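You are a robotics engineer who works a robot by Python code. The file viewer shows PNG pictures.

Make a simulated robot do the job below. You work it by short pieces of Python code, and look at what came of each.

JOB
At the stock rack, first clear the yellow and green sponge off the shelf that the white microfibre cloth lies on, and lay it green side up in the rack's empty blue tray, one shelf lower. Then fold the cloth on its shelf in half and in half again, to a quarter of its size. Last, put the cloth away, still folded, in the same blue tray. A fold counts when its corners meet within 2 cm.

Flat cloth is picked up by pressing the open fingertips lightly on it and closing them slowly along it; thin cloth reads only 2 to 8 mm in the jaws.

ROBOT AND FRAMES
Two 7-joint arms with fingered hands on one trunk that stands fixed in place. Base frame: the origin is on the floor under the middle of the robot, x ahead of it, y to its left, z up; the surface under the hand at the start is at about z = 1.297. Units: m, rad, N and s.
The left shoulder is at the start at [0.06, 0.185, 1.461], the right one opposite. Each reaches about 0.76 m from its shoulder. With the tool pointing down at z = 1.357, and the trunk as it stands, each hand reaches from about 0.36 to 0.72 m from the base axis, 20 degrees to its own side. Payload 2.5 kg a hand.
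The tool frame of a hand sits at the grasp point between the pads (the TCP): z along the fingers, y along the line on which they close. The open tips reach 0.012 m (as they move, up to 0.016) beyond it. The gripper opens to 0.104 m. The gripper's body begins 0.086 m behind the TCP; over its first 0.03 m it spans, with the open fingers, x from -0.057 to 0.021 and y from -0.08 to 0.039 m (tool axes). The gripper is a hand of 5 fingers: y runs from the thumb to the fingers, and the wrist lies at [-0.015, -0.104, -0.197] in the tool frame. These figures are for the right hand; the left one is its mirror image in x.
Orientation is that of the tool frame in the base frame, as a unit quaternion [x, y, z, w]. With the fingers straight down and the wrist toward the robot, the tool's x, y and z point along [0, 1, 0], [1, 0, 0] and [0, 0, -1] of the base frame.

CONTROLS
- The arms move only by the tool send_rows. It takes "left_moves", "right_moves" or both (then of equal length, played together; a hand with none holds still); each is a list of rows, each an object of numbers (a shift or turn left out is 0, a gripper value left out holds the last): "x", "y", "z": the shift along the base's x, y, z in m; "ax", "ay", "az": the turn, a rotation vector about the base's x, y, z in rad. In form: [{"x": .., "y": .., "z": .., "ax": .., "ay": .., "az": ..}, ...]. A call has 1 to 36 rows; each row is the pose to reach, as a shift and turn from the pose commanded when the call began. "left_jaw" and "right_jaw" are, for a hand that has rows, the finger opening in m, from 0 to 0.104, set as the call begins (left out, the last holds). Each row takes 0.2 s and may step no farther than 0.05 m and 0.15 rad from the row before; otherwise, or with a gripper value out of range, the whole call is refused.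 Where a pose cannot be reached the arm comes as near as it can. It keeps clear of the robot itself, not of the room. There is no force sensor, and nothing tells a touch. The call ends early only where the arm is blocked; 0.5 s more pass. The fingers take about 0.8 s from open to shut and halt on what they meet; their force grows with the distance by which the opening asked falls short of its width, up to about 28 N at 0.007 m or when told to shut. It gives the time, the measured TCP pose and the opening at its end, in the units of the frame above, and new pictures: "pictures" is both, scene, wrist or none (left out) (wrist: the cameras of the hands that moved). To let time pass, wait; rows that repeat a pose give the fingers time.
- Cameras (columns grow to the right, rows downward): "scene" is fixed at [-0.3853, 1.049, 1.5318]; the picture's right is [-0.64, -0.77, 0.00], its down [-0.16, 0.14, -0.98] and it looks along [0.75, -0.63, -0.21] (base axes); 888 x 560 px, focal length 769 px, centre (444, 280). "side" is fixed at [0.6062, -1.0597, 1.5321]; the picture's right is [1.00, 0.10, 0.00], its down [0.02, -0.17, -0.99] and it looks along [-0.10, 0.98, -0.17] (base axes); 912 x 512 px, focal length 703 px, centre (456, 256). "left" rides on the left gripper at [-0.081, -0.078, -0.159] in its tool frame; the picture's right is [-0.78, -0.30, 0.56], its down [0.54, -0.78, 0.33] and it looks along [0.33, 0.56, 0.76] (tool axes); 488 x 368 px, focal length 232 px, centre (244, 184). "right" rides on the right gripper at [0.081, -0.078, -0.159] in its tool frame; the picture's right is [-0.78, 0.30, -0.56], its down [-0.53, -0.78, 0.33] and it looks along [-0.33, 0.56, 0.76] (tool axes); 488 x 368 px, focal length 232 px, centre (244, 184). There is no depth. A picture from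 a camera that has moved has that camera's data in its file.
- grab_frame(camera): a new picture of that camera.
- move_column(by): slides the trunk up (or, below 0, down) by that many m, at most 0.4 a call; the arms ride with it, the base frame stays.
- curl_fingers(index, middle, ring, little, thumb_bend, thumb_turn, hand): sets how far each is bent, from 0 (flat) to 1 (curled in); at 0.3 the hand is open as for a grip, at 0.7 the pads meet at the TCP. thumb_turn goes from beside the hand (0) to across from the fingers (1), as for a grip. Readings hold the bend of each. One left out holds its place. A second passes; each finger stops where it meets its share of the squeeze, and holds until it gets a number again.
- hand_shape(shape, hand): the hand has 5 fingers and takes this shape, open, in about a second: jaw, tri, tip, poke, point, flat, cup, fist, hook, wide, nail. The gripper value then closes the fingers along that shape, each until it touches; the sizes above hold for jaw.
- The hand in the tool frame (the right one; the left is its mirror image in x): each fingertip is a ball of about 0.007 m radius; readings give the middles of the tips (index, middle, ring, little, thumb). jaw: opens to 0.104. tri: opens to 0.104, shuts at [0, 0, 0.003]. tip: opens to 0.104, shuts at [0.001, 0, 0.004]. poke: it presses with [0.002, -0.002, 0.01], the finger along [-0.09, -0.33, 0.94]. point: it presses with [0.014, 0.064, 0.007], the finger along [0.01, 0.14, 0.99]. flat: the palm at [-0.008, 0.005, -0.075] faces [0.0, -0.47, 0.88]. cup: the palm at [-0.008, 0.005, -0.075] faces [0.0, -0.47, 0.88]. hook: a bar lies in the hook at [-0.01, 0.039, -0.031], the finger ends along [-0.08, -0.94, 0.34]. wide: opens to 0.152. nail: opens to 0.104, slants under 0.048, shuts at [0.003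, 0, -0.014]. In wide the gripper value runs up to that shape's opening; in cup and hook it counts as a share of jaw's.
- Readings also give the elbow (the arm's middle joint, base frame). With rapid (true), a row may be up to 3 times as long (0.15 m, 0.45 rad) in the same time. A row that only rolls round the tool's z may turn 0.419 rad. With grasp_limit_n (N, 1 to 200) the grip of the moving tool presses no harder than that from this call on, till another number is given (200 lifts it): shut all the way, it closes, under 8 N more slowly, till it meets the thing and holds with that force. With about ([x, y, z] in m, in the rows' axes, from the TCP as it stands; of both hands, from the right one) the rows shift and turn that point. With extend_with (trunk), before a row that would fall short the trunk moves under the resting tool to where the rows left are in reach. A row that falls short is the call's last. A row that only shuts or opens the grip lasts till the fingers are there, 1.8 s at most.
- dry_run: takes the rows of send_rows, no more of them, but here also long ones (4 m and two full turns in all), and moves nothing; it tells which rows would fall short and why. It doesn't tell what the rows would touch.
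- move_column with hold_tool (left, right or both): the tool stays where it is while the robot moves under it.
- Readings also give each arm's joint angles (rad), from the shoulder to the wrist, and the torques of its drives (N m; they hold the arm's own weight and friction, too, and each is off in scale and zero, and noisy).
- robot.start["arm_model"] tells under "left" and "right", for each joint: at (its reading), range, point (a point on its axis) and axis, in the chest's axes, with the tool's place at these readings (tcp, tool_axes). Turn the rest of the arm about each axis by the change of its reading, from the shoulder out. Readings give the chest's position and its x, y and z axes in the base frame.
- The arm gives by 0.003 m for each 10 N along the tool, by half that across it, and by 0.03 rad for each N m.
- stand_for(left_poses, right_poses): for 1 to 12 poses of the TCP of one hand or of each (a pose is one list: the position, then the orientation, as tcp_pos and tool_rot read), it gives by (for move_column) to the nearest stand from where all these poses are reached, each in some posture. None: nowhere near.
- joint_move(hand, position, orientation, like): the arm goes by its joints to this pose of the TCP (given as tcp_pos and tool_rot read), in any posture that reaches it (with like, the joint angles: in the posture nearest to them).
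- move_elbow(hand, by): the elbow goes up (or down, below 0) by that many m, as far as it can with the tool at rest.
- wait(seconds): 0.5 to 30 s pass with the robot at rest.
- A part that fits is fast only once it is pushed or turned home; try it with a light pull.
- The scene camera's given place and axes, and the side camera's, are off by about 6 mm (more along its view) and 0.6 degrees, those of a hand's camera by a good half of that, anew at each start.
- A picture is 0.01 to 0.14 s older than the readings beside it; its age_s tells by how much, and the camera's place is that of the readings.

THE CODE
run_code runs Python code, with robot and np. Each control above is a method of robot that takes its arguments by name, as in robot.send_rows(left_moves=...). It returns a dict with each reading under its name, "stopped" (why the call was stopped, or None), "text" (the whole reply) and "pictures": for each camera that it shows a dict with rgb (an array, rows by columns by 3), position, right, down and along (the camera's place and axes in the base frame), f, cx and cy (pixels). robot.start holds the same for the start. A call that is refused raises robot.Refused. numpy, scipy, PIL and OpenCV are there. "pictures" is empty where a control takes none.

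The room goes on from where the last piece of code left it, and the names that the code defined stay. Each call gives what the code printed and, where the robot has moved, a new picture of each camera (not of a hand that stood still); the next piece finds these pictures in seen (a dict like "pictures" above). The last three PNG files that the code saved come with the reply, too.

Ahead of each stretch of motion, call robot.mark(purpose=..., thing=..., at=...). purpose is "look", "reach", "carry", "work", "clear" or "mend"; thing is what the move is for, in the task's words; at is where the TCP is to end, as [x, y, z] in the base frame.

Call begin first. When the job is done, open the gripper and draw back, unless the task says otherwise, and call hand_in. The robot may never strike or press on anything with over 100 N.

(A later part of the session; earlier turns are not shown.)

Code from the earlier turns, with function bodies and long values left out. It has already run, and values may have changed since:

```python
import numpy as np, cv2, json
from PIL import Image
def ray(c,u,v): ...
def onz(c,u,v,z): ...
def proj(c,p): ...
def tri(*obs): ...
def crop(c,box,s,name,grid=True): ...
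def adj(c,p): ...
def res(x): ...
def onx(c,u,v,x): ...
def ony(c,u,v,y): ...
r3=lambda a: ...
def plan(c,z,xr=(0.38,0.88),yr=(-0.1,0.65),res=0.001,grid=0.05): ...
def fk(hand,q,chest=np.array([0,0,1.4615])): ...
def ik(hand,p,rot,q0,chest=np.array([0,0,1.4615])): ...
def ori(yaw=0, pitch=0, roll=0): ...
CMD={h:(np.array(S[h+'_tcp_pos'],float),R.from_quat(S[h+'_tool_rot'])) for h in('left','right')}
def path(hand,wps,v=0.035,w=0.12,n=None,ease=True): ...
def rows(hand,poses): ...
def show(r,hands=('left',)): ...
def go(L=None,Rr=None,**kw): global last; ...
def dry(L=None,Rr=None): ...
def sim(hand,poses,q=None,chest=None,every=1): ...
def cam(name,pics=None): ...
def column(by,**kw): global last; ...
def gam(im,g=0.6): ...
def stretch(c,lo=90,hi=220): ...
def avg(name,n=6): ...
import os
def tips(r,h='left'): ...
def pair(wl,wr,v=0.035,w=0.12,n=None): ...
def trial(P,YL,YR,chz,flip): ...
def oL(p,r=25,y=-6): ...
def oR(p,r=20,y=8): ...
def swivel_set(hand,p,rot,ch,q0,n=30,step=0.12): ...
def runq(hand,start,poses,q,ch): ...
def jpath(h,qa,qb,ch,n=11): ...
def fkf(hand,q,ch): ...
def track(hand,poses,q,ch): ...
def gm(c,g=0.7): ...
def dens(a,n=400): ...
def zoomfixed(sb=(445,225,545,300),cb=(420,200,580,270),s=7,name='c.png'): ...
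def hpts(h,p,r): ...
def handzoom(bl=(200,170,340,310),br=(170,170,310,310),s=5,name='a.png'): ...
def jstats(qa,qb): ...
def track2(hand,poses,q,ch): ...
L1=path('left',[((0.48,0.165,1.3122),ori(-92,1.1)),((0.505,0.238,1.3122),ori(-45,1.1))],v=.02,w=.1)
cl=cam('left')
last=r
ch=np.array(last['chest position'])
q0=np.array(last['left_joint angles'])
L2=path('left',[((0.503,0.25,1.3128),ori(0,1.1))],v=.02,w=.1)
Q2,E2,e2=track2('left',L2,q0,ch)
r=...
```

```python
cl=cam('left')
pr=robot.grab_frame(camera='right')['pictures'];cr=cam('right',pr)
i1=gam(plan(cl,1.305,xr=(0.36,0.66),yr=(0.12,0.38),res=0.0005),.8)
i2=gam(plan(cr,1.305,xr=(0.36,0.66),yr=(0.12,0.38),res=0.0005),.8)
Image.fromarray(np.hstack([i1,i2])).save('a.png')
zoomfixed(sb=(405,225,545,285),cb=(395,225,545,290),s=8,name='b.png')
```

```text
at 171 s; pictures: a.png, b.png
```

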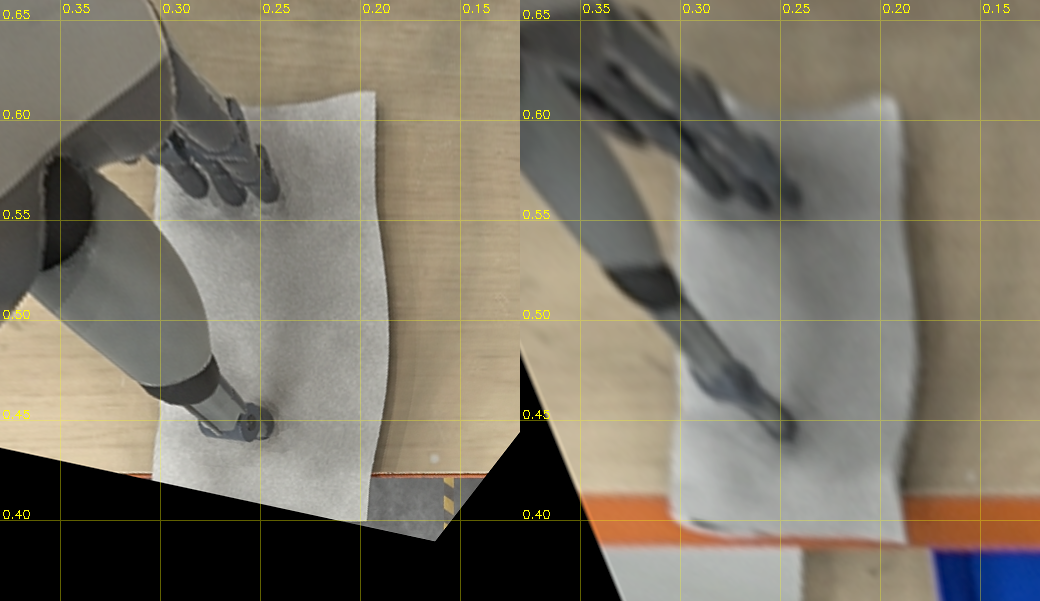

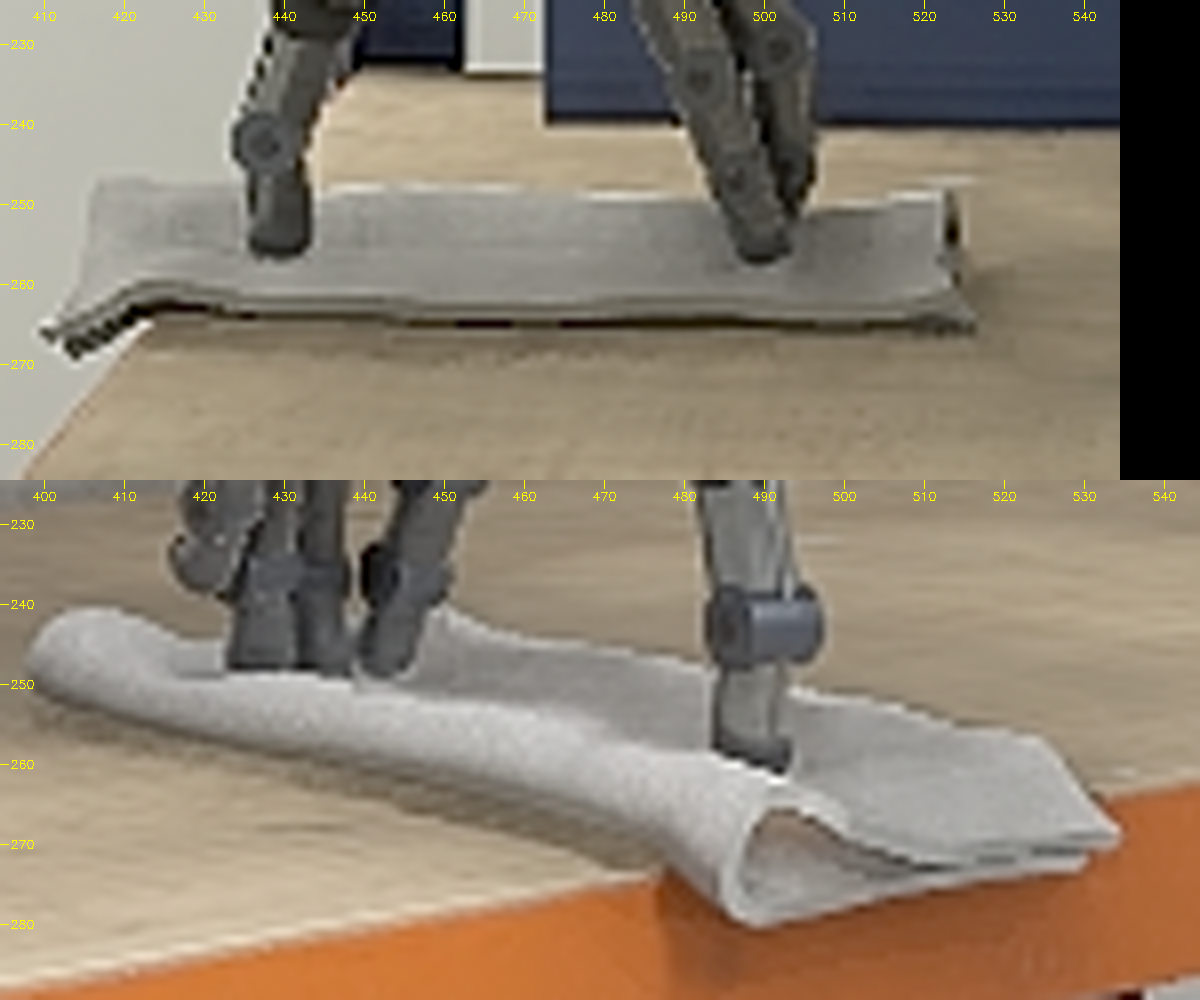

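```python
ch=np.array(last['chest position']);q0=np.array(last['left_joint angles'])
SP=np.array([0.06,0.456,ch[2]])
def simu(W,q=q0,v=.03,w=.12,pr=True):
    L=path('left',W,v=v,w=w)
    Q,E,err=track2('left',L,q,ch)
    if pr:
        for l,a,b,c in zip(L,Q,E,err):
            wr=fkf('left',a,ch)[2][5]
            print(l[0],a,b,'%.4f'%c,'ws %.3f'%np.linalg.norm(wr-[0.06,0.185,ch[2]]))
    return L,Q
for xb,yb,zb,pb in[(0.35,0.25,1.35,49),(0.34,0.25,1.33,35)]:
    W=[((0.495,0.25,1.345),ori(0,5)),((0.43,0.25,1.365),oL(25,5,-2)),((xb,yb,zb),oL(pb,10,-4))]
    L,Q=simu(W)
    S=swivel_set('left',*L[-1],ch,Q[-1],n=40,step=0.12)
    u=[]
    for s in S:
        if not u or np.abs(s[0]-u[-1][0]).max()>0.25: u.append(s)
    print('swivel')
    for s in u: print('   ',s[0],s[1])
    print()
```

```text
[0.501 0.25  1.328] [-0.74   2.342  0.35   1.917  1.115 -0.504  1.324] [0.204 0.375 1.669] 0.0000 ws 0.338
[0.494 0.25  1.346] [-0.661  2.276  0.342  1.998  1.031 -0.548  1.367] [0.186 0.387 1.67 ] 0.0000 ws 0.321
[0.478 0.25  1.356] [-0.59   2.09   0.331  2.14   0.788 -0.619  1.453] [0.154 0.417 1.645] 0.0000 ws 0.290
[0.456 0.25  1.362] [-0.461  1.853  0.245  2.288  0.599 -0.695  1.43 ] [0.113 0.444 1.602] 0.0000 ws 0.256
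[0.433 0.25  1.365] [-0.375  1.335  0.29   2.411  0.593 -0.864  0.987] [0.057 0.45  1.479] 0.0000 ws 0.227
[0.413 0.25  1.365] [-0.59   1.081  0.48   2.493  0.528 -0.779  0.81 ] [0.009 0.429 1.431] 0.0000 ws 0.208
[0.392 0.25  1.362] [-0.837  0.957  0.601  2.513  0.429 -0.522  0.782] [-0.038  0.413  1.429] 0.0044 ws 0.203
[0.372 0.25  1.358] [-1.009  0.831  0.615  2.513  0.187 -0.258  0.887] [-0.078  0.393  1.433] 0.0044 ws 0.203
[0.357 0.25  1.353] [-1.049  0.699  0.581  2.513  0.119 -0.114  0.838] [-0.105  0.368  1.425] 0.0002 ws 0.203
[0.35 0.25 1.35] [-1.067  0.643  0.562  2.491  0.093 -0.019  0.815] [-0.115  0.357  1.423] 0.0001 ws 0.208
swivel
    [-0.075 -0.401  1.081  2.491  1.293 -1.452 -0.918] [0.05  0.097 1.284]
    [-0.327 -0.241  0.887  2.491  1.36  -1.164 -0.844] [-0.013  0.137  1.283]
    [-0.555 -0.026  0.734  2.491  1.416 -0.847 -0.775] [-0.07   0.193  1.302]
    [-0.758  0.225  0.628  2.491  1.457 -0.518 -0.705] [-0.107  0.258  1.339]
    [-0.948  0.487  0.571  2.491  1.446 -0.194 -0.594] [-0.12   0.322  1.389]
    [-1.037  0.606  0.562  2.491  1.188 -0.051 -0.293] [-0.117  0.349  1.415]
    [-1.051  0.624  0.562  2.491  0.938 -0.032 -0.036] [-0.116  0.353  1.419]
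    [-1.057  0.633  0.562  2.491  0.685 -0.024  0.22 ] [-0.116  0.354  1.421]
    [-1.062  0.638  0.562  2.491  0.431 -0.02   0.475] [-0.115  0.356  1.422]
    [-1.065  0.643  0.562  2.49   0.178 -0.019  0.73 ] [-0.115  0.356  1.423]
    [-1.068  0.647  0.562  2.49  -0.076 -0.019  0.986] [-0.115  0.357  1.424]
    [-1.071  0.651  0.562  2.49  -0.33  -0.02   1.241] [-0.115  0.358  1.425]
    [-1.075  0.656  0.562  2.49  -0.583 -0.022  1.496] [-0.114  0.359  1.426]
    [-1.081  0.663  0.563  2.49  -0.837 -0.028  1.752] [-0.114  0.361  1.427]
    [-1.091  0.675  0.563  2.49  -1.088 -0.04   2.008] [-0.113  0.363  1.43 ]
    [-1.121  0.711  0.566  2.49  -1.331 -0.082  2.264] [-0.11   0.37   1.438]

[0.501 0.25  1.327] [-0.743  2.344  0.35   1.915  1.116 -0.503  1.324] [0.205 0.375 1.669] 0.0000 ws 0.338
[0.495 0.25  1.345] [-0.665  2.287  0.342  1.99   1.047 -0.545  1.36 ] [0.187 0.385 1.671] 0.0002 ws 0.323
[0.481 0.25  1.355] [-0.602  2.116  0.336  2.121  0.815 -0.609  1.447] [0.158 0.414 1.649] 0.0000 ws 0.294
[0.461 0.25  1.361] [-0.499  1.903  0.274  2.26   0.625 -0.68   1.448] [0.122 0.44  1.612] 0.0001 ws 0.263
[0.439 0.25  1.365] [-0.296  1.425  0.197  2.385  0.602 -0.85   1.06 ] [0.069 0.454 1.5  ] 0.0000 ws 0.234
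[0.417 0.25  1.364] [-0.527  1.163  0.45   2.471  0.592 -0.844  0.845] [0.026 0.437 1.445] 0.0002 ws 0.213
[0.393 0.25  1.358] [-0.72   1.01   0.592  2.513  0.622 -0.722  0.702] [-0.016  0.421  1.427] 0.0031 ws 0.203
[0.368 0.25  1.346] [-1.033  0.959  0.727  2.513  0.55  -0.439  0.725] [-0.056  0.414  1.452] 0.0091 ws 0.203
[0.35  0.25  1.336] [-1.152  0.872  0.724  2.513  0.488 -0.277  0.697] [-0.083  0.401  1.459] 0.0092 ws 0.203
[0.34 0.25 1.33] [-1.152  0.788  0.694  2.513  0.631 -0.23   0.485] [-0.099  0.386  1.451] 0.0080 ws 0.203
swivel
    [-1.152  0.788  0.694  2.513  0.631 -0.23   0.485] [-0.099  0.386  1.451]
at 171 s; pictures: none, as the robot has not moved
```

```python
def simfrom(start,W,q,v=.03,w=.12,pr=True):
    old=CMD['left'];CMD['left']=start
    try: L=path('left',W,v=v,w=w)
    finally: CMD['left']=old
    Q,E,err=track2('left',L,q,ch)
    if pr:
        for l,a,b,c in zip(L,Q,E,err):
            wr=fkf('left',a,ch)[2][5];th=l[0]+l[1].apply([0,-0.039,0.002])
            print(l[0],a,'el',b,'%.4f'%c,'ws %.3f'%np.linalg.norm(wr-[0.06,0.185,ch[2]]),'th',th)
    return L,Q
yp=0.245
OL=oL(49,10,-4)
W=[((0.497,0.25,1.343),ori(0,6)),((0.445,0.255,1.362),oL(33,6,-2)),((0.395,0.252,1.335),oL(50,10,-4)),((0.39,yp,1.305),OL)]
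La,Qa=simfrom(CMD['left'],W,q0)
print()
Lb,Qb=simfrom(La[-1],[((0.431,yp,1.298),OL),((0.432,yp,1.329),OL)],Qa[-1])
print()
arc=[(0.447,1.352,41),(0.475,1.372,27),(0.51,1.377,12),(0.545,1.367,-2),(0.565,1.35,-10),(0.58,1.329,-19)]
Lc,Qc=simfrom(Lb[-1],[((x,yp,z),oL(p,10*max(0,(p+19)/68),-4*max(0,(p+19)/68))) for x,z,p in arc],Qb[-1])
```

```text
[0.501 0.25  1.328] [-0.741  2.332  0.355  1.925  1.086 -0.51   1.343] el [0.203 0.377 1.668] 0.0000 ws 0.336 th [0.462 0.25  1.324]
[0.496 0.25  1.345] [-0.679  2.244  0.361  2.012  0.949 -0.564  1.413] el [0.184 0.393 1.663] 0.0000 ws 0.318 th [0.457 0.25  1.338]
[0.486 0.251 1.352] [-0.65   2.075  0.372  2.123  0.711 -0.623  1.493] el [0.158 0.419 1.637] 0.0000 ws 0.294 th [0.449 0.251 1.341]
[0.475 0.253 1.357] [-0.615  1.886  0.355  2.225  0.506 -0.667  1.51 ] el [0.128 0.441 1.602] 0.0000 ws 0.271 th [0.439 0.253 1.342]
[0.461 0.254 1.361] [-0.552  1.654  0.301  2.311  0.343 -0.686  1.435] el [0.091 0.455 1.553] 0.0002 ws 0.251 th [0.427 0.255 1.342]
[0.447 0.255 1.362] [-0.585  1.352  0.355  2.376  0.264 -0.662  1.219] el [0.047 0.451 1.486] 0.0000 ws 0.236 th [0.415 0.256 1.34 ]
[0.429 0.255 1.359] [-0.712  1.125  0.432  2.415  0.144 -0.523  1.113] el [0.003 0.433 1.445] 0.0001 ws 0.227 th [0.4   0.256 1.333]
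[0.408 0.254 1.348] [-0.802  0.907  0.435  2.413  0.003 -0.307  1.046] el [-0.042  0.404  1.415] 0.0001 ws 0.227 th [0.381 0.255 1.32 ]
[0.395 0.252 1.334] [-0.812  0.727  0.386  2.348 -0.103 -0.077  0.987] el [-0.07   0.371  1.39 ] 0.0001 ws 0.243 th [0.371 0.253 1.303]
[0.391 0.248 1.316] [-0.8    0.686  0.335  2.318 -0.134 -0.049  0.96 ] el [-0.074  0.362  1.383] 0.0000 ws 0.249 th [0.367 0.249 1.285]
[0.39  0.245 1.305] [-0.785  0.662  0.301  2.294 -0.152 -0.033  0.943] el [-0.074  0.357  1.378] 0.0000 ws 0.255 th [0.366 0.246 1.274]

[0.404 0.245 1.301] [-0.709  0.684  0.254  2.252 -0.15  -0.053  0.945] el [-0.059  0.361  1.37 ] 0.0001 ws 0.265 th [0.38  0.246 1.27 ]
[0.425 0.245 1.298] [-0.603  0.715  0.19   2.194 -0.143 -0.082  0.95 ] el [-0.038  0.366  1.362] 0.0000 ws 0.278 th [0.401 0.246 1.268]
[0.431 0.245 1.301] [-0.574  0.732  0.176  2.187 -0.136 -0.1    0.956] el [-0.031  0.369  1.362] 0.0001 ws 0.280 th [0.407 0.246 1.27 ]
[0.432 0.245 1.318] [-0.586  0.776  0.207  2.235 -0.108 -0.148  0.978] el [-0.029  0.378  1.37 ] 0.0000 ws 0.269 th [0.408 0.246 1.287]
[0.432 0.245 1.329] [-0.596  0.805  0.231  2.265 -0.088 -0.179  0.993] el [-0.027  0.384  1.376] 0.0000 ws 0.262 th [0.408 0.246 1.298]

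[0.437 0.245 1.338] [-0.579  0.896  0.237  2.299 -0.032 -0.282  1.025] el [-0.014  0.4    1.391] 0.0000 ws 0.254 th [0.411 0.246 1.308]
[0.447 0.245 1.352] [-0.524  1.067  0.237  2.335  0.092 -0.45   1.079] el [0.014 0.425 1.42 ] 0.0001 ws 0.246 th [0.419 0.246 1.324]
[0.458 0.245 1.362] [-0.397  1.265  0.177  2.331  0.253 -0.589  1.142] el [0.048 0.445 1.46 ] 0.0000 ws 0.246 th [0.427 0.246 1.338]
[0.47  0.245 1.37 ] [-0.01   1.409 -0.135  2.29   0.456 -0.687  1.137] el [0.08  0.452 1.493] 0.0002 ws 0.256 th [0.437 0.246 1.35 ]
[0.483 0.245 1.374] [ 0.349  1.282 -0.333  2.212  0.713 -0.891  0.873] el [0.106 0.443 1.468] 0.0000 ws 0.274 th [0.448 0.246 1.357]
[0.497 0.245 1.376] [ 0.577  1.151 -0.431  2.105  0.833 -1.095  0.724] el [0.14  0.429 1.451] 0.0000 ws 0.298 th [0.461 0.246 1.363]
[0.512 0.245 1.377] [ 0.753  1.033 -0.507  1.975  0.888 -1.264  0.631] el [0.173 0.413 1.444] 0.0000 ws 0.326 th [0.474 0.246 1.367]
[0.526 0.245 1.374] [ 0.892  0.926 -0.575  1.821  0.913 -1.39   0.556] el [0.204 0.395 1.445] 0.0000 ws 0.357 th [0.488 0.246 1.369]
[0.542 0.245 1.368] [ 1.007  0.824 -0.638  1.645  0.919 -1.481  0.486] el [0.231 0.376 1.45 ] 0.0001 ws 0.390 th [0.503 0.246 1.367]
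[0.557 0.245 1.358] [ 1.103  0.721 -0.696  1.439  0.914 -1.536  0.409] el [0.256 0.355 1.458] 0.0000 ws 0.425 th [0.518 0.245 1.361]
[0.57  0.245 1.344] [ 1.186  0.617 -0.749  1.212  0.905 -1.565  0.326] el [0.277 0.331 1.467] 0.0001 ws 0.459 th [0.532 0.245 1.351]
[0.577 0.245 1.334] [ 1.244  0.541 -0.783  1.035  0.897 -1.574  0.261] el [0.291 0.313 1.476] 0.0001 ws 0.481 th [0.539 0.245 1.344]
[0.58  0.245 1.329] [ 1.273  0.5   -0.799  0.939  0.893 -1.575  0.226] el [0.297 0.303 1.481] 0.0002 ws 0.491 th [0.542 0.245 1.34 ]
at 171 s; pictures: none, as the robot has not moved
```

```python
print(CMD['left'][0],last['time'],last['left_joint angles'])
W1=[((0.497,0.25,1.343),ori(0,6)),((0.455,0.255,1.362),oL(29,6,-2)),((0.425,0.255,1.358),oL(42,8,-3))]
La,Qa=simfrom(CMD['left'],W1,q0)
S=swivel_set('left',*La[-1],ch,Qa[-1],n=25,step=0.1)
u=[]
for s in S:
    if not u or np.abs(s[0]-u[-1][0]).max()>0.12: u.append(s)
for s in u: print('   ',s[0],s[1])
cand=[s for s in S if s[0][1]<1.3 and s[0][5]<0]
ql=min(cand,key=lambda s:abs(s[1][2]-1.32)+(1 if s[0][1]<0.1 else 0))[0];print('ql',ql)
La2,Qa2=simfrom(La[-1],[((0.395,0.25,1.335),oL(49,10,-4)),((0.39,yp,1.305),OL)],ql)
print()
Lb,Qb=simfrom(La2[-1],[((0.431,yp,1.298),OL),((0.432,yp,1.329),OL)],Qa2[-1])
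print()
Lc,Qc=simfrom(Lb[-1],[((x,yp,z),oL(p,10*max(0,(p+19)/68),-4*max(0,(p+19)/68))) for x,z,p in arc],Qb[-1])
```

```text
[0.503 0.25  1.313] 165.4 [-0.792, 2.361, 0.356, 1.881, 1.121, -0.489, 1.326]
[0.501 0.25  1.327] [-0.744  2.334  0.355  1.922  1.088 -0.509  1.342] el [0.204 0.376 1.668] 0.0000 ws 0.337 th [0.462 0.25  1.323]
[0.496 0.25  1.344] [-0.68   2.257  0.359  2.003  0.97  -0.559  1.403] el [0.186 0.391 1.665] 0.0001 ws 0.320 th [0.458 0.25  1.338]
[0.488 0.251 1.352] [-0.647  2.098  0.367  2.106  0.752 -0.608  1.477] el [0.161 0.416 1.641] 0.0001 ws 0.298 th [0.45  0.251 1.342]
[0.477 0.253 1.358] [-0.607  1.92   0.35   2.201  0.562 -0.645  1.495] el [0.132 0.438 1.61 ] 0.0000 ws 0.276 th [0.441 0.254 1.344]
[0.465 0.254 1.361] [-0.545  1.711  0.3    2.282  0.407 -0.663  1.44 ] el [0.099 0.453 1.567] 0.0000 ws 0.258 th [0.431 0.255 1.343]
[0.453 0.255 1.362] [-0.529  1.422  0.314  2.344  0.335 -0.661  1.232] el [0.06  0.454 1.5  ] 0.0000 ws 0.244 th [0.42  0.256 1.341]
[0.44  0.255 1.361] [-0.632  1.209  0.39   2.387  0.223 -0.577  1.122] el [0.023 0.441 1.457] 0.0000 ws 0.233 th [0.41  0.256 1.337]
[0.43  0.255 1.359] [-0.692  1.079  0.413  2.402  0.134 -0.481  1.078] el [-0.003  0.428  1.435] 0.0001 ws 0.230 th [0.402 0.256 1.333]
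[0.425 0.255 1.358] [-0.716  1.015  0.416  2.404  0.09  -0.424  1.059] el [-0.015  0.42   1.425] 0.0000 ws 0.229 th [0.397 0.256 1.33 ]
    [-0.037 -0.084  0.669  2.404  0.872 -1.232 -0.534] [0.066 0.176 1.269]
    [-0.152  0.075  0.584  2.404  0.884 -1.076 -0.393] [0.036 0.217 1.271]
    [-0.254  0.24   0.515  2.404  0.87  -0.922 -0.241] [0.012 0.26  1.283]
    [-0.346  0.404  0.464  2.404  0.823 -0.778 -0.072] [-0.006  0.301  1.303]
    [-0.402  0.508  0.438  2.404  0.771 -0.693  0.052] [-0.014  0.325  1.319]
    [-0.454  0.604  0.42   2.404  0.703 -0.619  0.185] [-0.019  0.346  1.336]
    [-0.502  0.691  0.407  2.404  0.621 -0.559  0.324] [-0.021  0.364  1.353]
    [-0.547  0.769  0.4    2.404  0.527 -0.511  0.468] [-0.022  0.379  1.369]
    [-0.589  0.839  0.398  2.404  0.424 -0.475  0.615] [-0.022  0.392  1.384]
    [-0.63   0.902  0.4    2.404  0.316 -0.45   0.762] [-0.02   0.403  1.398]
    [-0.672  0.96   0.406  2.404  0.204 -0.433  0.911] [-0.018  0.412  1.412]
    [-0.716  1.016  0.416  2.404  0.09  -0.424  1.059] [-0.015  0.42   1.425]
    [-0.764  1.069  0.432  2.404 -0.023 -0.422  1.206] [-0.011  0.427  1.438]
    [-0.818  1.121  0.455  2.404 -0.135 -0.426  1.351] [-0.007  0.433  1.451]
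    [-0.883  1.173  0.489  2.404 -0.244 -0.438  1.493] [-0.003  0.439  1.465]
    [-0.962  1.225  0.537  2.404 -0.344 -0.455  1.627] [0.003 0.444 1.478]
    [-1.06   1.273  0.605  2.404 -0.433 -0.478  1.749] [0.009 0.448 1.491]
ql [-0.402  0.508  0.438  2.404  0.771 -0.693  0.052]
[0.415 0.254 1.354] [-0.486  0.497  0.457  2.411  0.824 -0.597 -0.005] el [-0.033  0.323  1.325] 0.0000 ws 0.227 th [0.388 0.255 1.325]
[0.4   0.252 1.343] [-0.636  0.514  0.453  2.395  0.937 -0.382 -0.123] el [-0.062  0.326  1.343] 0.0000 ws 0.231 th [0.375 0.253 1.313]
[0.393 0.249 1.327] [-0.736  0.575  0.396  2.349  1.014 -0.177 -0.211] el [-0.076  0.339  1.362] 0.0000 ws 0.242 th [0.369 0.25  1.297]
[0.39  0.246 1.313] [-0.759  0.594  0.347  2.316  1.017 -0.102 -0.239] el [-0.078  0.343  1.367] 0.0001 ws 0.250 th [0.366 0.248 1.282]
[0.39  0.245 1.305] [-0.762  0.606  0.317  2.295  1.016 -0.064 -0.25 ] el [-0.077  0.345  1.368] 0.0000 ws 0.255 th [0.366 0.246 1.274]

[0.404 0.245 1.301] [-0.678  0.594  0.284  2.252  1.003 -0.102 -0.253] el [-0.063  0.342  1.355] 0.0001 ws 0.265 th [0.38  0.246 1.27 ]
[0.425 0.245 1.298] [-0.565  0.576  0.245  2.194  0.984 -0.155 -0.253] el [-0.043  0.337  1.34 ] 0.0000 ws 0.278 th [0.401 0.246 1.268]
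[0.431 0.245 1.301] [-0.529  0.563  0.245  2.187  0.974 -0.188 -0.247] el [-0.037  0.334  1.335] 0.0001 ws 0.280 th [0.407 0.246 1.27 ]
[0.432 0.245 1.318] [-0.508  0.531  0.293  2.235  0.952 -0.277 -0.218] el [-0.035  0.328  1.329] 0.0000 ws 0.269 th [0.408 0.246 1.287]
[0.432 0.245 1.329] [-0.492  0.514  0.322  2.266  0.936 -0.333 -0.193] el [-0.033  0.324  1.326] 0.0000 ws 0.262 th [0.408 0.246 1.298]

[0.437 0.245 1.338] [-0.416  0.475  0.351  2.3    0.86  -0.498 -0.119] el [-0.018  0.316  1.315] 0.0000 ws 0.254 th [0.411 0.246 1.308]
[0.447 0.245 1.352] [-0.275  0.475  0.357  2.335  0.751 -0.748  0.017] el [0.014 0.316 1.306] 0.0000 ws 0.246 th [0.419 0.246 1.324]
[0.458 0.245 1.362] [-0.111  0.53   0.313  2.331  0.684 -0.981  0.146] el [0.054 0.328 1.309] 0.0000 ws 0.246 th [0.427 0.246 1.338]
[0.47  0.245 1.37 ] [ 0.061  0.595  0.232  2.29   0.66  -1.173  0.242] el [0.093 0.341 1.32 ] 0.0000 ws 0.256 th [0.437 0.246 1.35 ]
[0.483 0.245 1.374] [ 0.236  0.642  0.128  2.212  0.66  -1.325  0.302] el [0.13  0.35  1.335] 0.0001 ws 0.274 th [0.448 0.246 1.357]
[0.497 0.245 1.376] [ 0.412  0.66   0.016  2.105  0.669 -1.453  0.33 ] el [0.164 0.352 1.352] 0.0001 ws 0.298 th [0.461 0.246 1.363]
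[0.512 0.245 1.377] [ 0.578  0.649 -0.089  1.975  0.673 -1.558  0.334] el [0.195 0.348 1.369] 0.0000 ws 0.326 th [0.474 0.246 1.367]
[0.526 0.245 1.374] [ 0.722  0.618 -0.183  1.82   0.67  -1.635  0.315] el [0.222 0.339 1.385] 0.0000 ws 0.357 th [0.488 0.246 1.369]
[0.542 0.245 1.368] [ 0.849  0.573 -0.264  1.644  0.656 -1.686  0.283] el [0.245 0.328 1.402] 0.0001 ws 0.390 th [0.503 0.246 1.367]
[0.557 0.245 1.358] [ 0.962  0.517 -0.337  1.439  0.636 -1.705  0.236] el [0.266 0.314 1.419] 0.0000 ws 0.425 th [0.518 0.245 1.361]
[0.57  0.245 1.344] [ 1.064  0.456 -0.4    1.212  0.613 -1.702  0.181] el [0.284 0.298 1.436] 0.0001 ws 0.459 th [0.532 0.245 1.351]
[0.577 0.245 1.334] [ 1.138  0.407 -0.439  1.035  0.597 -1.689  0.136] el [0.296 0.285 1.45 ] 0.0001 ws 0.481 th [0.539 0.245 1.344]
[0.58  0.245 1.329] [ 1.177  0.38  -0.457  0.939  0.588 -1.678  0.112] el [0.302 0.278 1.458] 0.0002 ws 0.491 th [0.542 0.245 1.34 ]
at 171 s; pictures: none, as the robot has not moved
```

```python
La=path('left',W1,v=.025,w=.1)
r=dry(La)
if 'every row is in reach' in r['text']:
    robot.mark(purpose='reach',thing='white microfibre cloth',at=[0.432,yp,1.329])
    r=go(La)
```

```text
every row is in reach
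left fingertips at the last pose, as now bent (base frame): [[0.47, 0.246, 1.396], [0.474, 0.263, 1.393], [0.473, 0.279, 1.395], [0.461, 0.298, 1.406], [0.385, 0.256, 1.321]]
t 175.8 stopped None chest [0.0003, 0.001, 1.5393]
left tcp [0.425, 0.2542, 1.3593] cmd [0.425 0.255 1.358] roterr [ 0.001 -0.002  0.002] w 0.1014 elbow [-0.0189, 0.415, 1.4245]
  q [-0.703, 0.995, 0.415, 2.403, 0.122, -0.421, 1.014] tau [2.24, 4.31, 4.18, 2.32, -0.36, 0.73, 0.06]
at 176 s; pictures: scene, left, side
```

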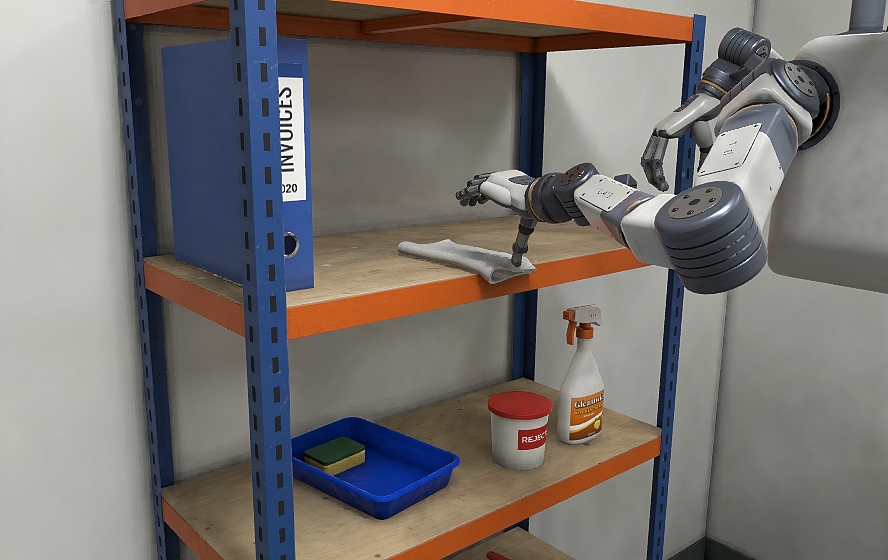

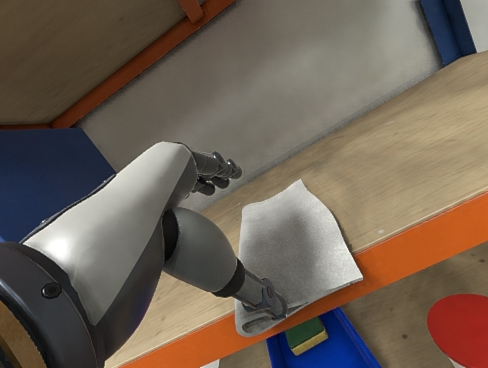

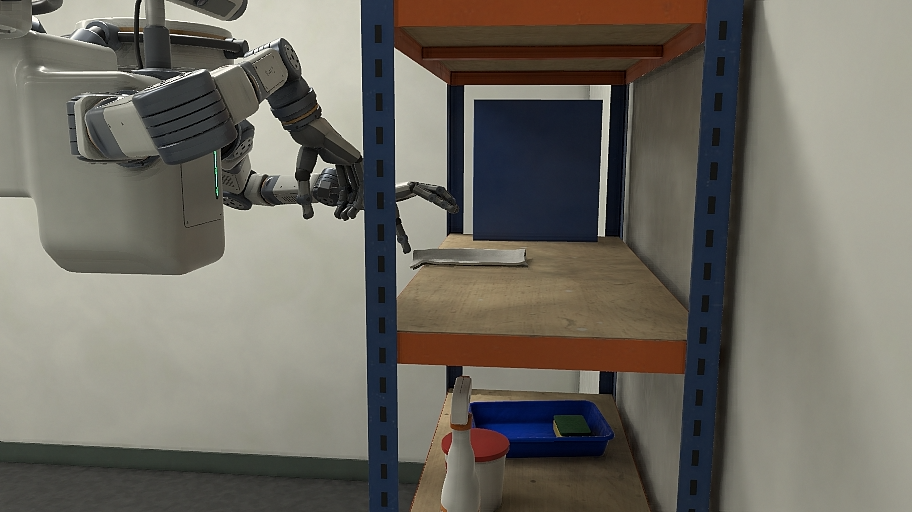

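```python
S0={k:avg(k,4) for k in('left','right','side','scene')}
crop(gm(S0['left']),(225,165,375,345),6,'a.png')
crop(gm(S0['side']),(405,240,535,275),10,'t1.png');crop(gm(S0['scene']),(392,232,542,290),9,'t2.png')
i1=np.array(Image.open('t1.png'));i2=np.array(Image.open('t2.png'));os.remove('t1.png');os.remove('t2.png')
Wd=max(i1.shape[1],i2.shape[1]);f=lambda i:np.pad(i,((0,0),(0,Wd-i.shape[1]),(0,0)))
Image.fromarray(np.vstack([f(i1),f(i2)])).save('b.png')
i1=gam(plan(cam('left',S0),1.305,xr=(0.36,0.66),yr=(0.12,0.38),res=0.0005),.8)
i2=gam(plan(cam('right',S0),1.305,xr=(0.36,0.66),yr=(0.12,0.38),res=0.0005),.8)
Image.fromarray(np.hstack([i1,i2])).save('c.png')
```

```text
at 176 s; pictures: a.png, b.png, c.png
```

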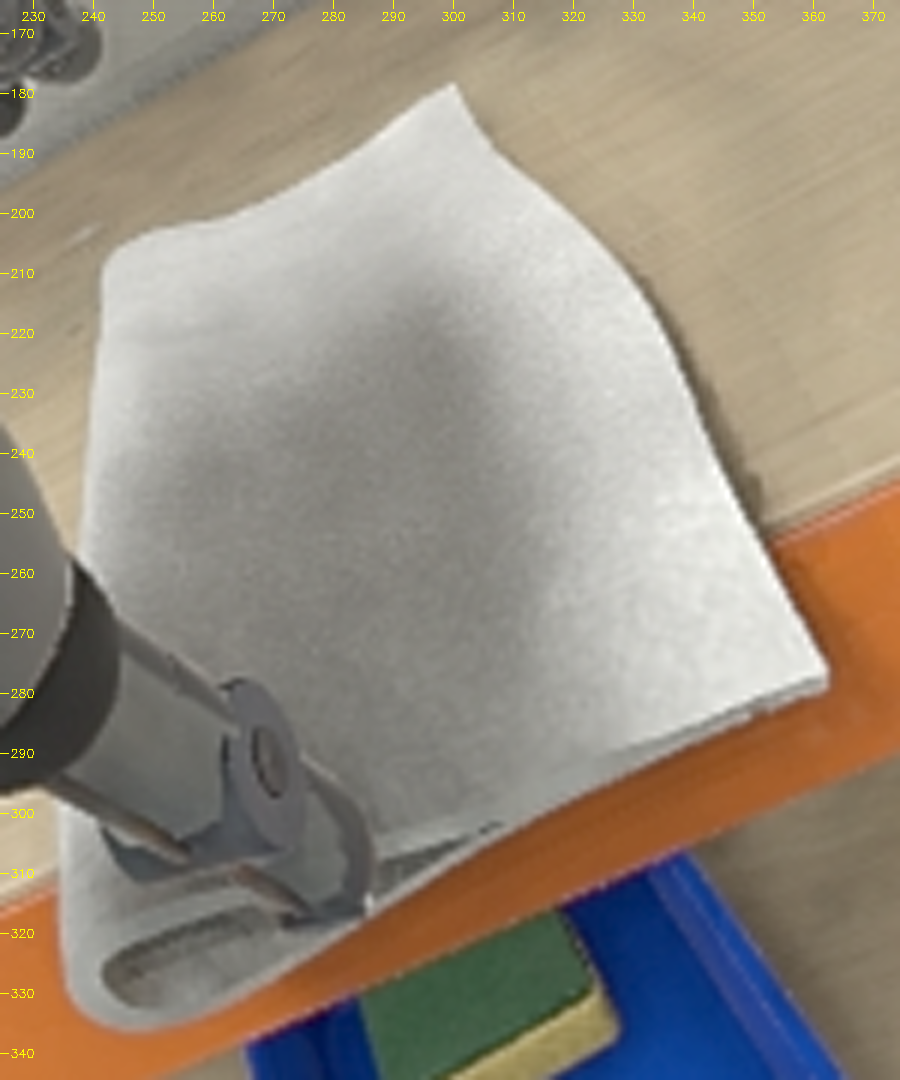

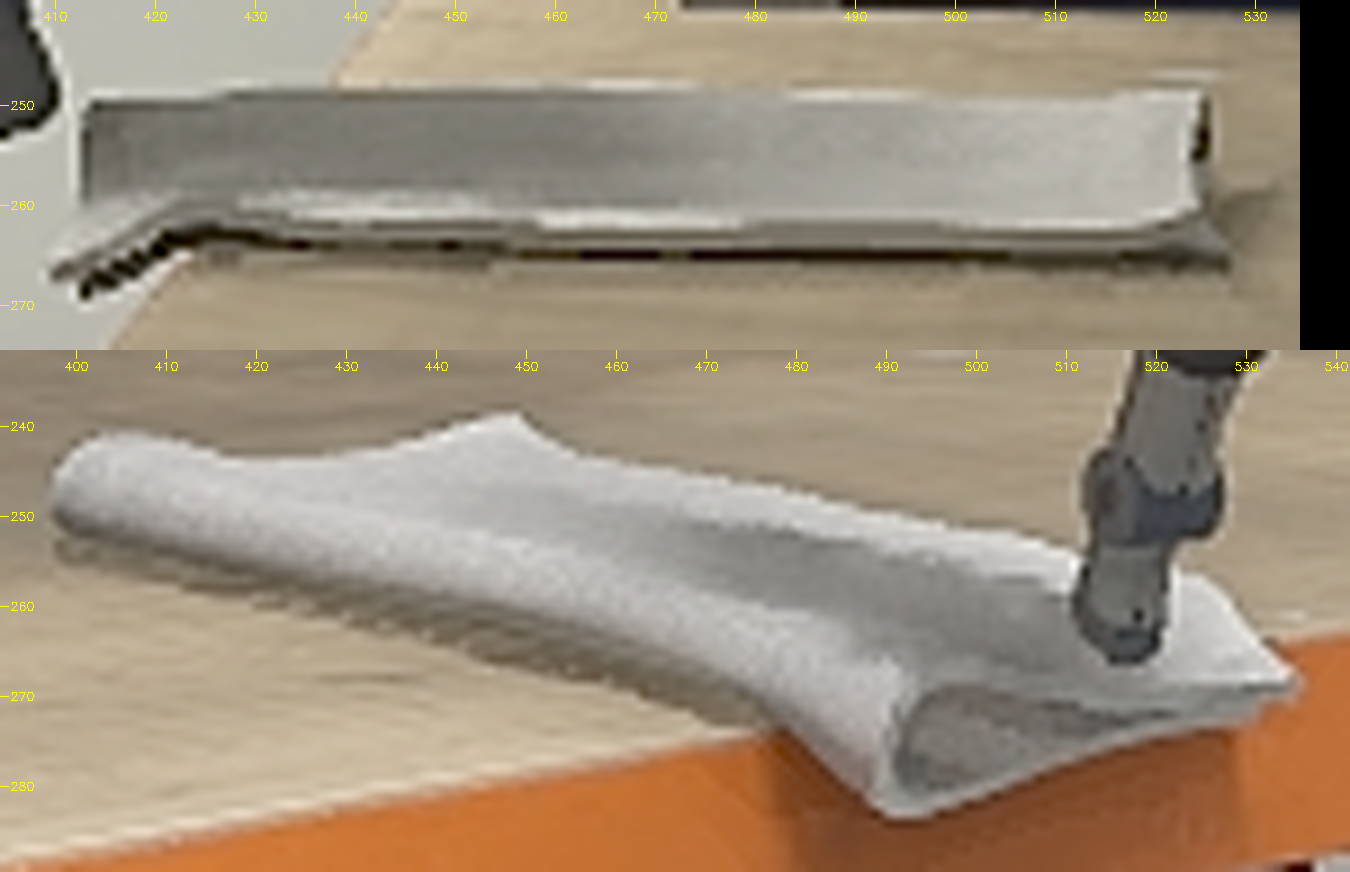

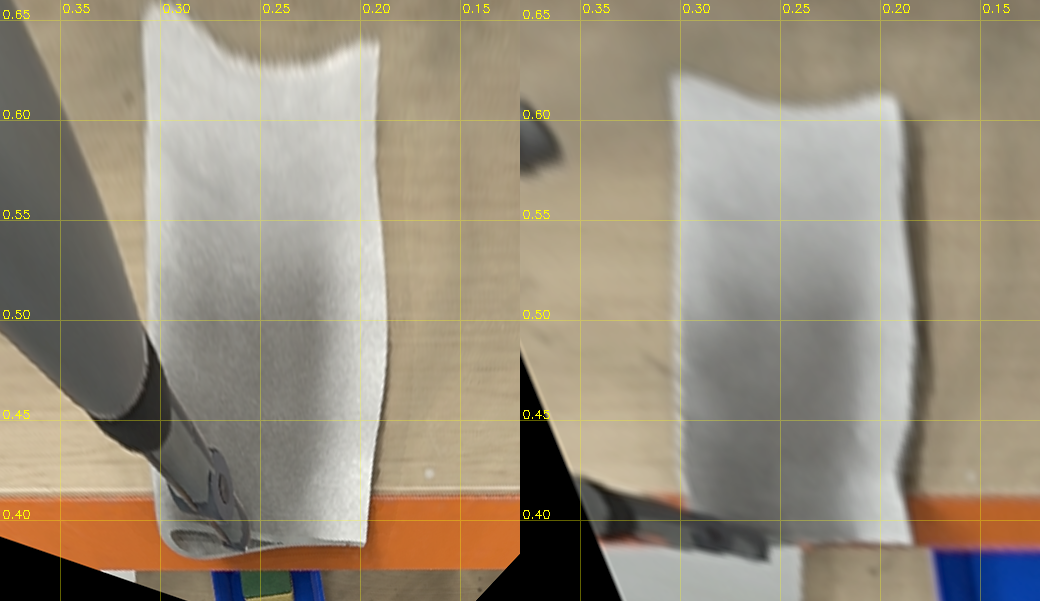

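```python
cs,cc,cl,cr=[cam(k,S0) for k in('side','scene','left','right')]
print('B2',tri((cs,409.7,266.5),(cc,535.5,268.5),(cl,362.3,277)))
print('B1',tri((cs,412.5,268.5),(cc,530,272)))
print('A2',tri((cs,524.5,261),(cc,448.5,238.8),(cl,300,178.5)))
print('A1',ony(cs,527.3,265.5,0.204),onz(cs,527.3,265.5,1.299))
print('tube far',tri((cs,525,249),(cc,404,241)))
print('tube near top',tri((cs,413.3,250),(cc,496,267.5)))
for u,v in[(310,301.5),(330,292),(290,314)]: print([onz(cl,u,v,z) for z in(1.29,1.295,1.30)])
```

```text
B2 (array([0.401, 0.196, 1.293]), [0.0007, 0.001, 0.0007])
B1 (array([0.406, 0.202, 1.288]), [0.0, 0.0])
A2 (array([0.612, 0.191, 1.311]), [0.0023, 0.0008, 0.0024])
A1 [0.617 0.204 1.299] [0.617 0.202 1.299]
tube far (array([0.613, 0.286, 1.317]), [0.0011, 0.0011])
tube near top (array([0.394, 0.286, 1.308]), [0.0004, 0.0004])
[array([0.404, 0.241, 1.29 ]), array([0.399, 0.24 , 1.295]), array([0.393, 0.239, 1.3  ])]
[array([0.404, 0.224, 1.29 ]), array([0.399, 0.223, 1.295]), array([0.394, 0.222, 1.3  ])]
[array([0.401, 0.259, 1.29 ]), array([0.395, 0.258, 1.295]), array([0.39 , 0.256, 1.3  ])]
at 176 s; pictures: none, as the robot has not moved
```

```python
robot.mark(purpose='reach',thing='white microfibre cloth',at=[0.433,0.243,1.329])
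r=robot.move_elbow(hand='left',by=-0.125);last=r;show(r)
ch=np.array(last['chest position']);q0=np.array(last['left_joint angles'])
yp=0.243
W=[((0.403,0.248,1.335),oL(47,10,-4)),((0.401,yp,1.304),OL),((0.430,yp,1.297),OL)]
La,Qa=simfrom(CMD['left'],W,q0,v=.016)
Lb,Qb=simfrom(La[-1],[((0.4325,yp,1.305),OL),((0.4325,yp,1.329),OL)],Qa[-1],v=.012)
r=dry(La+Lb)
```

```text
t 177.5 stopped None chest [-0.0007, 0.0002, 1.5385]
left tcp [0.4246, 0.2546, 1.3572] cmd [0.425 0.255 1.358] roterr [ 0.    -0.001  0.004] w 0.1014 elbow [-0.0021, 0.2906, 1.2955]
  q [-0.323, 0.368, 0.476, 2.403, 0.838, -0.812, -0.11] tau [3.29, 3.38, 1.74, 3.91, 0.06, 0.96, 0.06]
[0.419 0.253 1.354] [-0.373  0.36   0.485  2.405  0.883 -0.756 -0.156] el [-0.015  0.289  1.3  ] 0.0000 ws 0.228 th [0.391 0.255 1.326]
[0.408 0.251 1.345] [-0.466  0.35   0.489  2.397  0.98  -0.641 -0.256] el [-0.037  0.287  1.307] 0.0001 ws 0.230 th [0.382 0.252 1.316]
[0.403 0.248 1.334] [-0.546  0.367  0.462  2.36   1.107 -0.501 -0.389] el [-0.055  0.29   1.317] 0.0000 ws 0.239 th [0.378 0.249 1.304]
[0.402 0.245 1.317] [-0.589  0.379  0.409  2.315  1.182 -0.393 -0.501] el [-0.063  0.292  1.322] 0.0000 ws 0.249 th [0.377 0.246 1.287]
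[0.401 0.243 1.304] [-0.624  0.419  0.356  2.272  1.285 -0.283 -0.616] el [-0.068  0.301  1.33 ] 0.0001 ws 0.259 th [0.377 0.244 1.273]
[0.409 0.243 1.299] [-0.586  0.422  0.332  2.237  1.276 -0.281 -0.62 ] el [-0.06   0.302  1.325] 0.0000 ws 0.267 th [0.385 0.244 1.269]
[0.422 0.243 1.297] [-0.519  0.41   0.314  2.2    1.23  -0.311 -0.592] el [-0.046  0.299  1.316] 0.0000 ws 0.276 th [0.398 0.244 1.267]
[0.43  0.243 1.297] [-0.481  0.403  0.305  2.181  1.203 -0.33  -0.575] el [-0.038  0.297  1.312] 0.0001 ws 0.280 th [0.406 0.244 1.266]
[0.432 0.243 1.301] [-0.467  0.392  0.315  2.189  1.177 -0.355 -0.55 ] el [-0.035  0.294  1.309] 0.0002 ws 0.278 th [0.408 0.244 1.27 ]
[0.432 0.243 1.309] [-0.451  0.376  0.334  2.21   1.139 -0.397 -0.51 ] el [-0.032  0.291  1.306] 0.0000 ws 0.274 th [0.408 0.244 1.278]
[0.432 0.243 1.319] [-0.436  0.362  0.357  2.238  1.101 -0.442 -0.466] el [-0.029  0.287  1.304] 0.0000 ws 0.267 th [0.408 0.244 1.288]
[0.432 0.243 1.326] [-0.425  0.355  0.372  2.257  1.077 -0.473 -0.435] el [-0.027  0.286  1.302] 0.0000 ws 0.263 th [0.408 0.244 1.295]
[0.432 0.243 1.329] [-0.419  0.351  0.379  2.266  1.065 -0.489 -0.42 ] el [-0.026  0.285  1.302] 0.0001 ws 0.261 th [0.408 0.244 1.298]
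every row is in reach
left fingertips at the last pose, as now bent (base frame): [[0.472, 0.234, 1.372], [0.476, 0.25, 1.37], [0.477, 0.267, 1.37], [0.465, 0.287, 1.379], [0.395, 0.245, 1.283]]
at 178 s; pictures: scene, side
```

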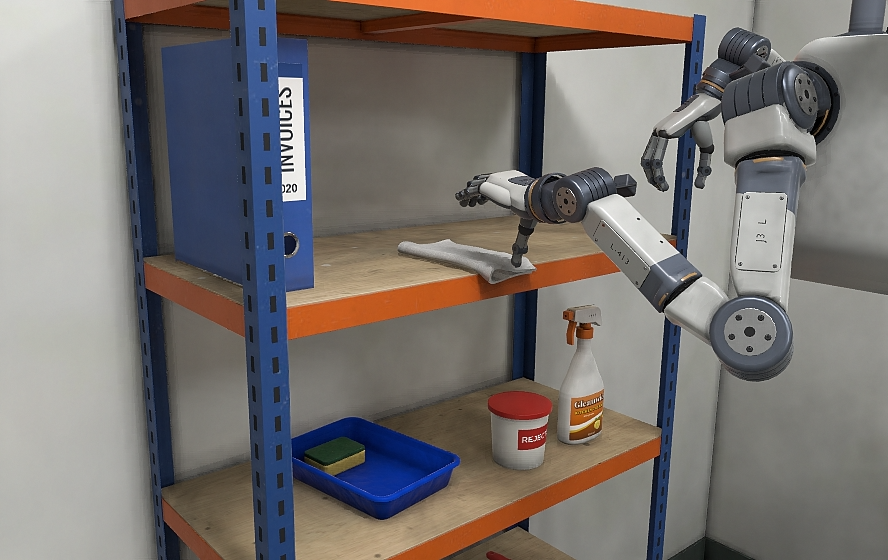

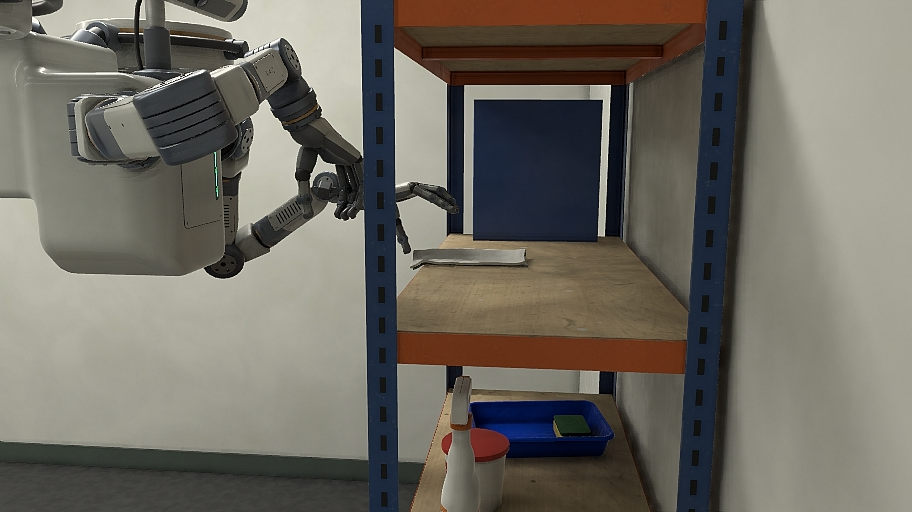

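```python
r=go(La+Lb,left_jaw=0.06)
print(tips(r))
crop(gm(seen['left']) if False else gm(robot.grab_frame(camera='left')['pictures']['left']),(190,150,390,350),5,'a.png')
zoomfixed(sb=(395,220,535,285),cb=(450,220,590,295),s=8,name='b.png')
```

```text
t 180.6 stopped None chest [-0.0006, 0.0001, 1.5385]
left tcp [0.4318, 0.243, 1.3284] cmd [0.432 0.243 1.329] roterr [0.001 0.006 0.001] w 0.0591 elbow [-0.027, 0.2834, 1.3037]
  q [-0.421, 0.349, 0.382, 2.271, 1.058, -0.497, -0.412] tau [2.93, 3.47, 2.24, 4.36, 0.15, 0.82, 0.05]
[[0.457 0.235 1.355]
 [0.461 0.252 1.352]
 [0.462 0.268 1.354]
 [0.457 0.284 1.362]
 [0.409 0.245 1.297]]
at 181 s; pictures: scene, left, side, a.png, b.png
```

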